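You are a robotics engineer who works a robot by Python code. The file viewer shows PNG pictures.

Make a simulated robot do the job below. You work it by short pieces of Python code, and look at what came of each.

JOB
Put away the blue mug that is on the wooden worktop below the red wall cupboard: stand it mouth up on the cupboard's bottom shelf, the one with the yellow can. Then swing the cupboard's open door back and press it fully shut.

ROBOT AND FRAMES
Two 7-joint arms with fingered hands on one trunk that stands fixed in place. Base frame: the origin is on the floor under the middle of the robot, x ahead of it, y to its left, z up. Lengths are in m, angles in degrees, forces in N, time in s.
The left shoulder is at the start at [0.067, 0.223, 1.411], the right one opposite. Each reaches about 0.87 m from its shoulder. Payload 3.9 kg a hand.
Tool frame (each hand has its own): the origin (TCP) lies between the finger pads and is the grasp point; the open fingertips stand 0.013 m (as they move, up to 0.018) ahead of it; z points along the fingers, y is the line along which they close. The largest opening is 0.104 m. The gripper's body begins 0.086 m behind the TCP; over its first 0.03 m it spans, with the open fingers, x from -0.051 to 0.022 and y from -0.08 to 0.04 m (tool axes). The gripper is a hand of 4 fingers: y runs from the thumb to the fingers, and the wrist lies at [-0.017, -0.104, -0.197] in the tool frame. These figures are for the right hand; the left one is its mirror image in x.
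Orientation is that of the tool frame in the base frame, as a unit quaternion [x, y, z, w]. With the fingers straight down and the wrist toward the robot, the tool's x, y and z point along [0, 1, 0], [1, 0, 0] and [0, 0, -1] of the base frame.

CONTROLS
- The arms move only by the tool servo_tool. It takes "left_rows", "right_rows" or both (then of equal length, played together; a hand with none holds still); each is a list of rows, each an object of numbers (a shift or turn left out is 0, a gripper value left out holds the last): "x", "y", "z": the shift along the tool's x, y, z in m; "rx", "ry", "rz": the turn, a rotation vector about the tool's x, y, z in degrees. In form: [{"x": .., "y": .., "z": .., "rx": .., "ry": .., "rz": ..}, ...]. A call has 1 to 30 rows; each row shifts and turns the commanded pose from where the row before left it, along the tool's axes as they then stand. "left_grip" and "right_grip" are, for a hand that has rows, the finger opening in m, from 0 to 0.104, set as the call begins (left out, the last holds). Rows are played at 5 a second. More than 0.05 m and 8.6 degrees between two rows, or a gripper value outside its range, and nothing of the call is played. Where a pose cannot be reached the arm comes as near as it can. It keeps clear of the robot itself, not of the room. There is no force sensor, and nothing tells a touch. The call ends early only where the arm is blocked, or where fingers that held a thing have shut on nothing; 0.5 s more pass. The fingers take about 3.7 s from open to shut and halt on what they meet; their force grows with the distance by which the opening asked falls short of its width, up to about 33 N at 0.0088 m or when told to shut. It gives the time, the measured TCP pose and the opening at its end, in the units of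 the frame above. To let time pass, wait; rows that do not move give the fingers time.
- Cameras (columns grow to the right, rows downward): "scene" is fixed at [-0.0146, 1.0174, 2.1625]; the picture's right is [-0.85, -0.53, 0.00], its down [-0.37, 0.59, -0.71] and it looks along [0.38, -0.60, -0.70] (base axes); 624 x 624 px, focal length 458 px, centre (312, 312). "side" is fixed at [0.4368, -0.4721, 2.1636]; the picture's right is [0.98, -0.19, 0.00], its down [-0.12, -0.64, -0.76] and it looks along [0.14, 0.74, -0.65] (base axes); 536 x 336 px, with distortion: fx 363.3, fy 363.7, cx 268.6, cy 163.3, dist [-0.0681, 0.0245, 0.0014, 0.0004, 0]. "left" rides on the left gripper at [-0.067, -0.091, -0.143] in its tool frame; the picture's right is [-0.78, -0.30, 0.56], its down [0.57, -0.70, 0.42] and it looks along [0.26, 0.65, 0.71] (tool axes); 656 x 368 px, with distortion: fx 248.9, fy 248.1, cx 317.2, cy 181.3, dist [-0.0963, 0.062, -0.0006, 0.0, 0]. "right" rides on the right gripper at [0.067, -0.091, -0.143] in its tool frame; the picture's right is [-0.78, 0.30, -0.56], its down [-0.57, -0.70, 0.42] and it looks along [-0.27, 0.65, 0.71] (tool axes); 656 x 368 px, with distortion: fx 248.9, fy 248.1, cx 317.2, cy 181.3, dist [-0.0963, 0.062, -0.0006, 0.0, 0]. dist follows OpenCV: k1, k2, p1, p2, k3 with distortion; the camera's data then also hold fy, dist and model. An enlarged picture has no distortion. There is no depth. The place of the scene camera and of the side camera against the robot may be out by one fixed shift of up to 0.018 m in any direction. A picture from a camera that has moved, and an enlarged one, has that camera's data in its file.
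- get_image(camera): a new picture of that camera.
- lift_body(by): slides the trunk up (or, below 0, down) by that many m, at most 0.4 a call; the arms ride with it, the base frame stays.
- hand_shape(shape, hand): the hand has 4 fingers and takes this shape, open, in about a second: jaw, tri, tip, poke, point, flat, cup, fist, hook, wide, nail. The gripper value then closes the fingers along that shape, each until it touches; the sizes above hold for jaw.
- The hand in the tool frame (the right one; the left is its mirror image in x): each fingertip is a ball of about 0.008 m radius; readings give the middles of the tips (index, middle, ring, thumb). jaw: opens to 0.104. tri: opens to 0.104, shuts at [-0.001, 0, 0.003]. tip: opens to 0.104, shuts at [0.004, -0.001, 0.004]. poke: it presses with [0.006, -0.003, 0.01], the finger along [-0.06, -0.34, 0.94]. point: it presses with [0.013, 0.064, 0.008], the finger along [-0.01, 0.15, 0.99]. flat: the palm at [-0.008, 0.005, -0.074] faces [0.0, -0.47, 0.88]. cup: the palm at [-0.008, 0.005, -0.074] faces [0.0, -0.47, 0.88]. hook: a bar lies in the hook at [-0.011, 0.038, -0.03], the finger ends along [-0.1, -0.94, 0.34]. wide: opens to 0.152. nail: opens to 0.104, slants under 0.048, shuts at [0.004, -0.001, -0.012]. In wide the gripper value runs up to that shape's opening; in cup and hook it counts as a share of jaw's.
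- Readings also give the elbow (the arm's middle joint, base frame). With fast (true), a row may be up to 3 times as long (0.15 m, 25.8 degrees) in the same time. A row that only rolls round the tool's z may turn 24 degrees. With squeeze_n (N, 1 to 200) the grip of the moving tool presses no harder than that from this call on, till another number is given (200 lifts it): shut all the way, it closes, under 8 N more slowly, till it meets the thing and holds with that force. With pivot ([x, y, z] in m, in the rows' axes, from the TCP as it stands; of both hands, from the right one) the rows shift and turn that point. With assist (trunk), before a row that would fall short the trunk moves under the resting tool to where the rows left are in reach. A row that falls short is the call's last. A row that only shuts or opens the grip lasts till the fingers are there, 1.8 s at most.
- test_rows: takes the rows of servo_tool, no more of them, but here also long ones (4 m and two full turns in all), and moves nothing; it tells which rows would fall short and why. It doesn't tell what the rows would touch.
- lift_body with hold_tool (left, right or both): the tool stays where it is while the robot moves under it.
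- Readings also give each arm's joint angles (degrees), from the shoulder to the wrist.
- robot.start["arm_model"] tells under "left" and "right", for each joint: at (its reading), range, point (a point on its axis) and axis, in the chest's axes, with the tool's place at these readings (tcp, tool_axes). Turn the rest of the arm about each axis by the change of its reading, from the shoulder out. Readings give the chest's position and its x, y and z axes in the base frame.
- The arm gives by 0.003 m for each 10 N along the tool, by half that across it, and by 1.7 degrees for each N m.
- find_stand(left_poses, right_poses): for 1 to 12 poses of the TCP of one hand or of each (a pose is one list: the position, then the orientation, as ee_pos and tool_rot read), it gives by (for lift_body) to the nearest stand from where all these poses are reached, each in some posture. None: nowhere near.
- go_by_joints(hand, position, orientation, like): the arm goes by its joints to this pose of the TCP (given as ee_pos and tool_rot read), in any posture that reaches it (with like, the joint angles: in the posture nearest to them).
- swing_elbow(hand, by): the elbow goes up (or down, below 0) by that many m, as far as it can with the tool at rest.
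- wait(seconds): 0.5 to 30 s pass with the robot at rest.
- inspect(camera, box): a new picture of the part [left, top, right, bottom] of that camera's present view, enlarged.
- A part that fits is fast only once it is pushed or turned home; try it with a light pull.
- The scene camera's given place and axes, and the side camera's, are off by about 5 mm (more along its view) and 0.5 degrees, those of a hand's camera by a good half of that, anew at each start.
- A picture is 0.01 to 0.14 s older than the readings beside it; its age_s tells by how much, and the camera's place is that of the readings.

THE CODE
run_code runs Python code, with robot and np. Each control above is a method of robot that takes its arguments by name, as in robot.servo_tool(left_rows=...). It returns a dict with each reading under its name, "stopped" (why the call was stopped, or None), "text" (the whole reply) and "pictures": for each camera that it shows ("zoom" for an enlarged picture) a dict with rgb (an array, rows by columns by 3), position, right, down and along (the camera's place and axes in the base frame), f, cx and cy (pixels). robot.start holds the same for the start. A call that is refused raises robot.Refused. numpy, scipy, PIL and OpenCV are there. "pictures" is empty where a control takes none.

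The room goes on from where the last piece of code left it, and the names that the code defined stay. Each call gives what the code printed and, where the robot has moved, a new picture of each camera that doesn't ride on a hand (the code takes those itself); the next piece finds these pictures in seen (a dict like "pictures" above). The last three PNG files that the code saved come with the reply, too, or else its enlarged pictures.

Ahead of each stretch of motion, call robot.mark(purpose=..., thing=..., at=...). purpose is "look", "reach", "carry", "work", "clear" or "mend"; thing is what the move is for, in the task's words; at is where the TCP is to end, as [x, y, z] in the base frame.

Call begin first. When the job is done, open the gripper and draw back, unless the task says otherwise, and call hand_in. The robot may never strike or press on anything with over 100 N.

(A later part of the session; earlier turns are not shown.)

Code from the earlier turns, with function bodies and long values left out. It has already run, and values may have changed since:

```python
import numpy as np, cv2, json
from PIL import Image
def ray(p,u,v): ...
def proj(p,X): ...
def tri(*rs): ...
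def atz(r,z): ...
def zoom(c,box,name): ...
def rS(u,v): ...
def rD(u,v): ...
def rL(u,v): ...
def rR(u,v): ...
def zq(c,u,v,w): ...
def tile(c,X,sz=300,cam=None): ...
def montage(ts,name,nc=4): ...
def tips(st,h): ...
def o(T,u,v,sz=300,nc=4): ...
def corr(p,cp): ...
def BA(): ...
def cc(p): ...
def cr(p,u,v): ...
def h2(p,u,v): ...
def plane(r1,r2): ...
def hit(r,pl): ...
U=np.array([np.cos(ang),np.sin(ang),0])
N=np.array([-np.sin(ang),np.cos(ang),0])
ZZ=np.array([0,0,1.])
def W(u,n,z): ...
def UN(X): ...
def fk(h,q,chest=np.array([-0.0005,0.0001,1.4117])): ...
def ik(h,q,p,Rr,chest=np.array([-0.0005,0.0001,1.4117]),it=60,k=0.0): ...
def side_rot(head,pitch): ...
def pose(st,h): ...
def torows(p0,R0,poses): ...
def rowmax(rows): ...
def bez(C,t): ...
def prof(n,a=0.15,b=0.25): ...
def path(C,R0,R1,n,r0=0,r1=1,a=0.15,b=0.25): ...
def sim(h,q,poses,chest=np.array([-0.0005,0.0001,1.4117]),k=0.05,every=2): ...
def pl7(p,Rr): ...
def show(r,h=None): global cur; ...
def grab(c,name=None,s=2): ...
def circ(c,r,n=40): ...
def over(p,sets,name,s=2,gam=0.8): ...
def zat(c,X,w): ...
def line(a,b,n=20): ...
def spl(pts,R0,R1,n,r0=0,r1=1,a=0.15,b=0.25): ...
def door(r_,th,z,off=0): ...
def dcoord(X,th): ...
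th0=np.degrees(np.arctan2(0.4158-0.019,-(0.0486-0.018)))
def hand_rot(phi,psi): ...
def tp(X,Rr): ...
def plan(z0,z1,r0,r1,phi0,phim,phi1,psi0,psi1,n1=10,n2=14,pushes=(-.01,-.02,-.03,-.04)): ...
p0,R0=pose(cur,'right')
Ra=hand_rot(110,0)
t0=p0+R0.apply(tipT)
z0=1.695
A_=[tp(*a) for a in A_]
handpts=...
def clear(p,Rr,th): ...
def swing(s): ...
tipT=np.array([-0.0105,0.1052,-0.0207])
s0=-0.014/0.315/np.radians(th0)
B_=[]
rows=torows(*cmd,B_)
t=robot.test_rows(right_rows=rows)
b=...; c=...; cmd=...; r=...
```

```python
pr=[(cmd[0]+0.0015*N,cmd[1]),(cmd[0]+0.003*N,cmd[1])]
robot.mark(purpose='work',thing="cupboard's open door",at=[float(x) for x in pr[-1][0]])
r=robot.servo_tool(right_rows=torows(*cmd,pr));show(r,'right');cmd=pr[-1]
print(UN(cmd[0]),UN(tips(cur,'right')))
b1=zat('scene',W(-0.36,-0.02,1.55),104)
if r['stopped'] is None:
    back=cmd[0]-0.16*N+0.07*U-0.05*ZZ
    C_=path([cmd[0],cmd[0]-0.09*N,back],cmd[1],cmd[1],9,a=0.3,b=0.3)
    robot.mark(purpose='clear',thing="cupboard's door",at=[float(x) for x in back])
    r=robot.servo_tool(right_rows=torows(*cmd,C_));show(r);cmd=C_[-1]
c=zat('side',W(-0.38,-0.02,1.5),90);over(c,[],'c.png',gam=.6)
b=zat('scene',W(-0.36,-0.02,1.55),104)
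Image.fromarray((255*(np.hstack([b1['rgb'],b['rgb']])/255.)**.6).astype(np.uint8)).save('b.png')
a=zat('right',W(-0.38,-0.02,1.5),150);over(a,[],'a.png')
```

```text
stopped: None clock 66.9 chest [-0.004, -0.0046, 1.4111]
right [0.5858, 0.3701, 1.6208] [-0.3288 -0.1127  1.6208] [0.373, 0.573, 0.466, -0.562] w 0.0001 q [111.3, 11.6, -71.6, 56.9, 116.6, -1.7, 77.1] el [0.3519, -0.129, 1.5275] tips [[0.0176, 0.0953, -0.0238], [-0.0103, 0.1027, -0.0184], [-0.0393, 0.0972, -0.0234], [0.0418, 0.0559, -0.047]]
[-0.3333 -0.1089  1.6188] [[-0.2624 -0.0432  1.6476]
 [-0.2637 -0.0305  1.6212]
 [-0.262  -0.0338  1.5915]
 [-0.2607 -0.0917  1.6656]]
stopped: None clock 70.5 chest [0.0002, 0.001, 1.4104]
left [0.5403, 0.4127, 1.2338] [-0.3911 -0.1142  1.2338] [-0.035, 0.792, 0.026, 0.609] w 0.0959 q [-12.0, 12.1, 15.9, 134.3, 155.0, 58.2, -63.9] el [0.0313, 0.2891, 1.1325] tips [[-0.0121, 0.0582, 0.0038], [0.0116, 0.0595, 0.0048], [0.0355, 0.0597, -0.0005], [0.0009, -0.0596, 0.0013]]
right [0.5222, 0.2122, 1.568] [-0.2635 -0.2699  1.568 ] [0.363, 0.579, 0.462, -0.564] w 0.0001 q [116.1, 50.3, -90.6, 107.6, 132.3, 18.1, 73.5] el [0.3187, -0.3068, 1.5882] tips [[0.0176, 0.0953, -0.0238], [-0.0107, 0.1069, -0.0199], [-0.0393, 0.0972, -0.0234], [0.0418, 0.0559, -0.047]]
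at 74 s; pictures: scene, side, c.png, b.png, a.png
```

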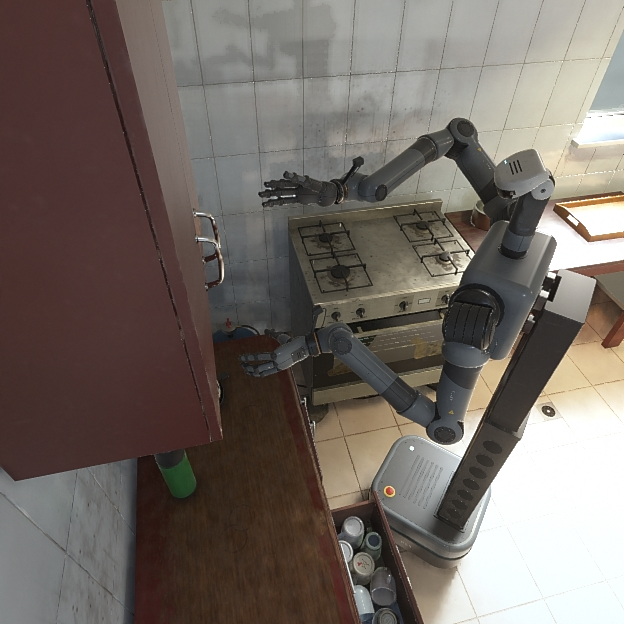

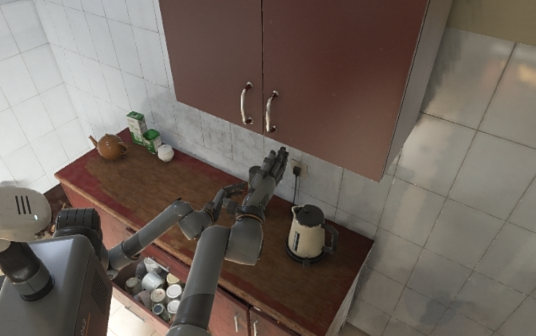

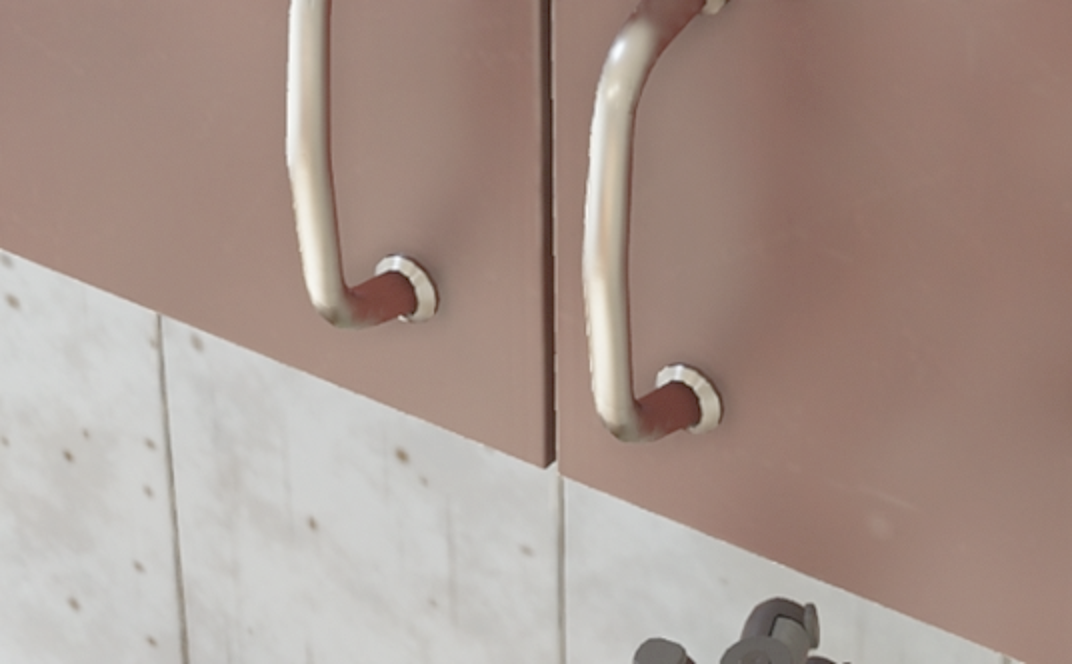

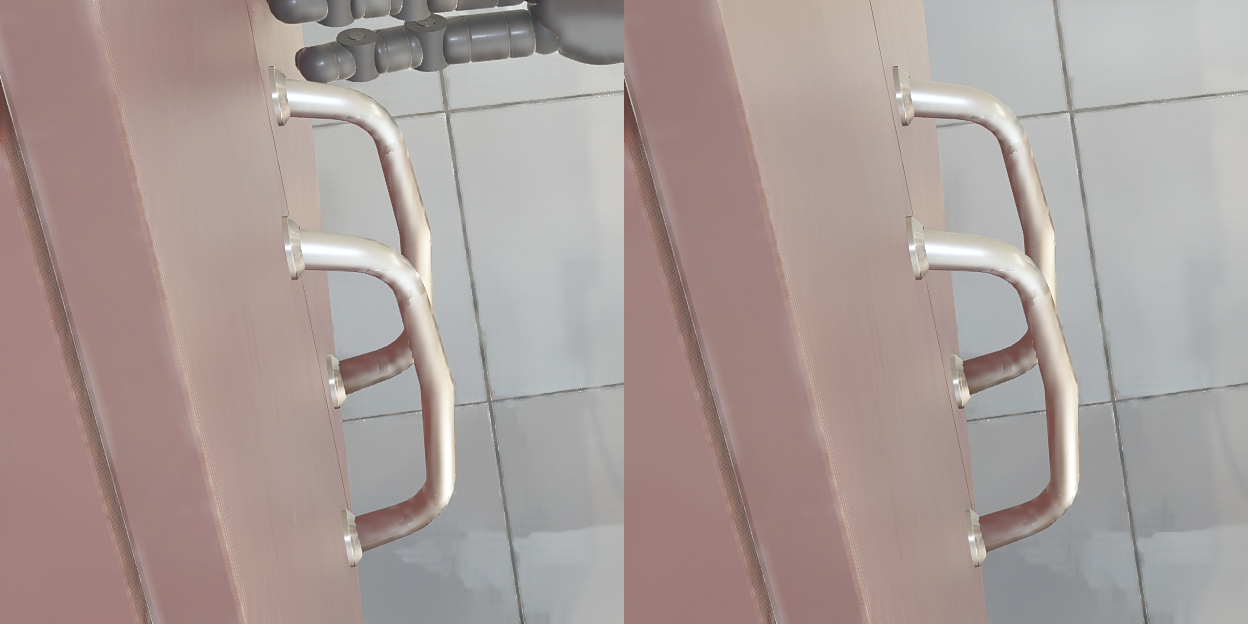

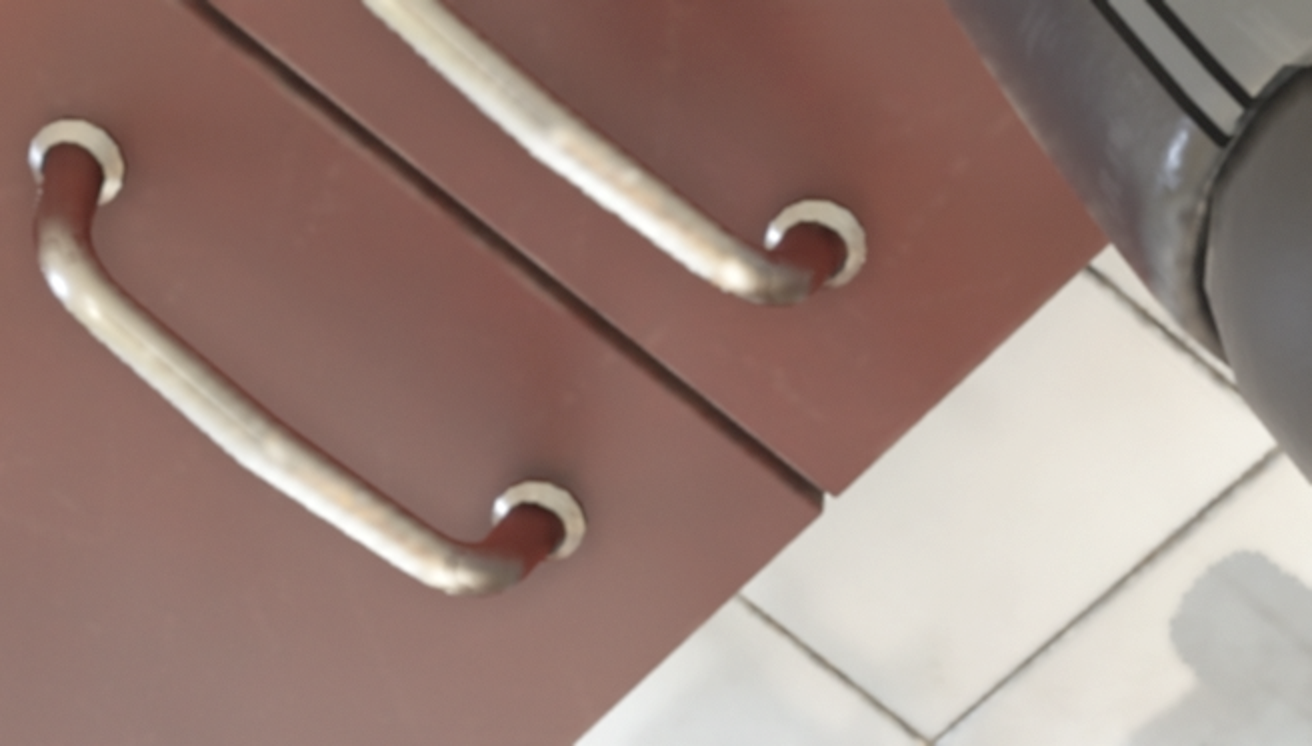

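Request:
hand_in()

```text
Handed in.
```

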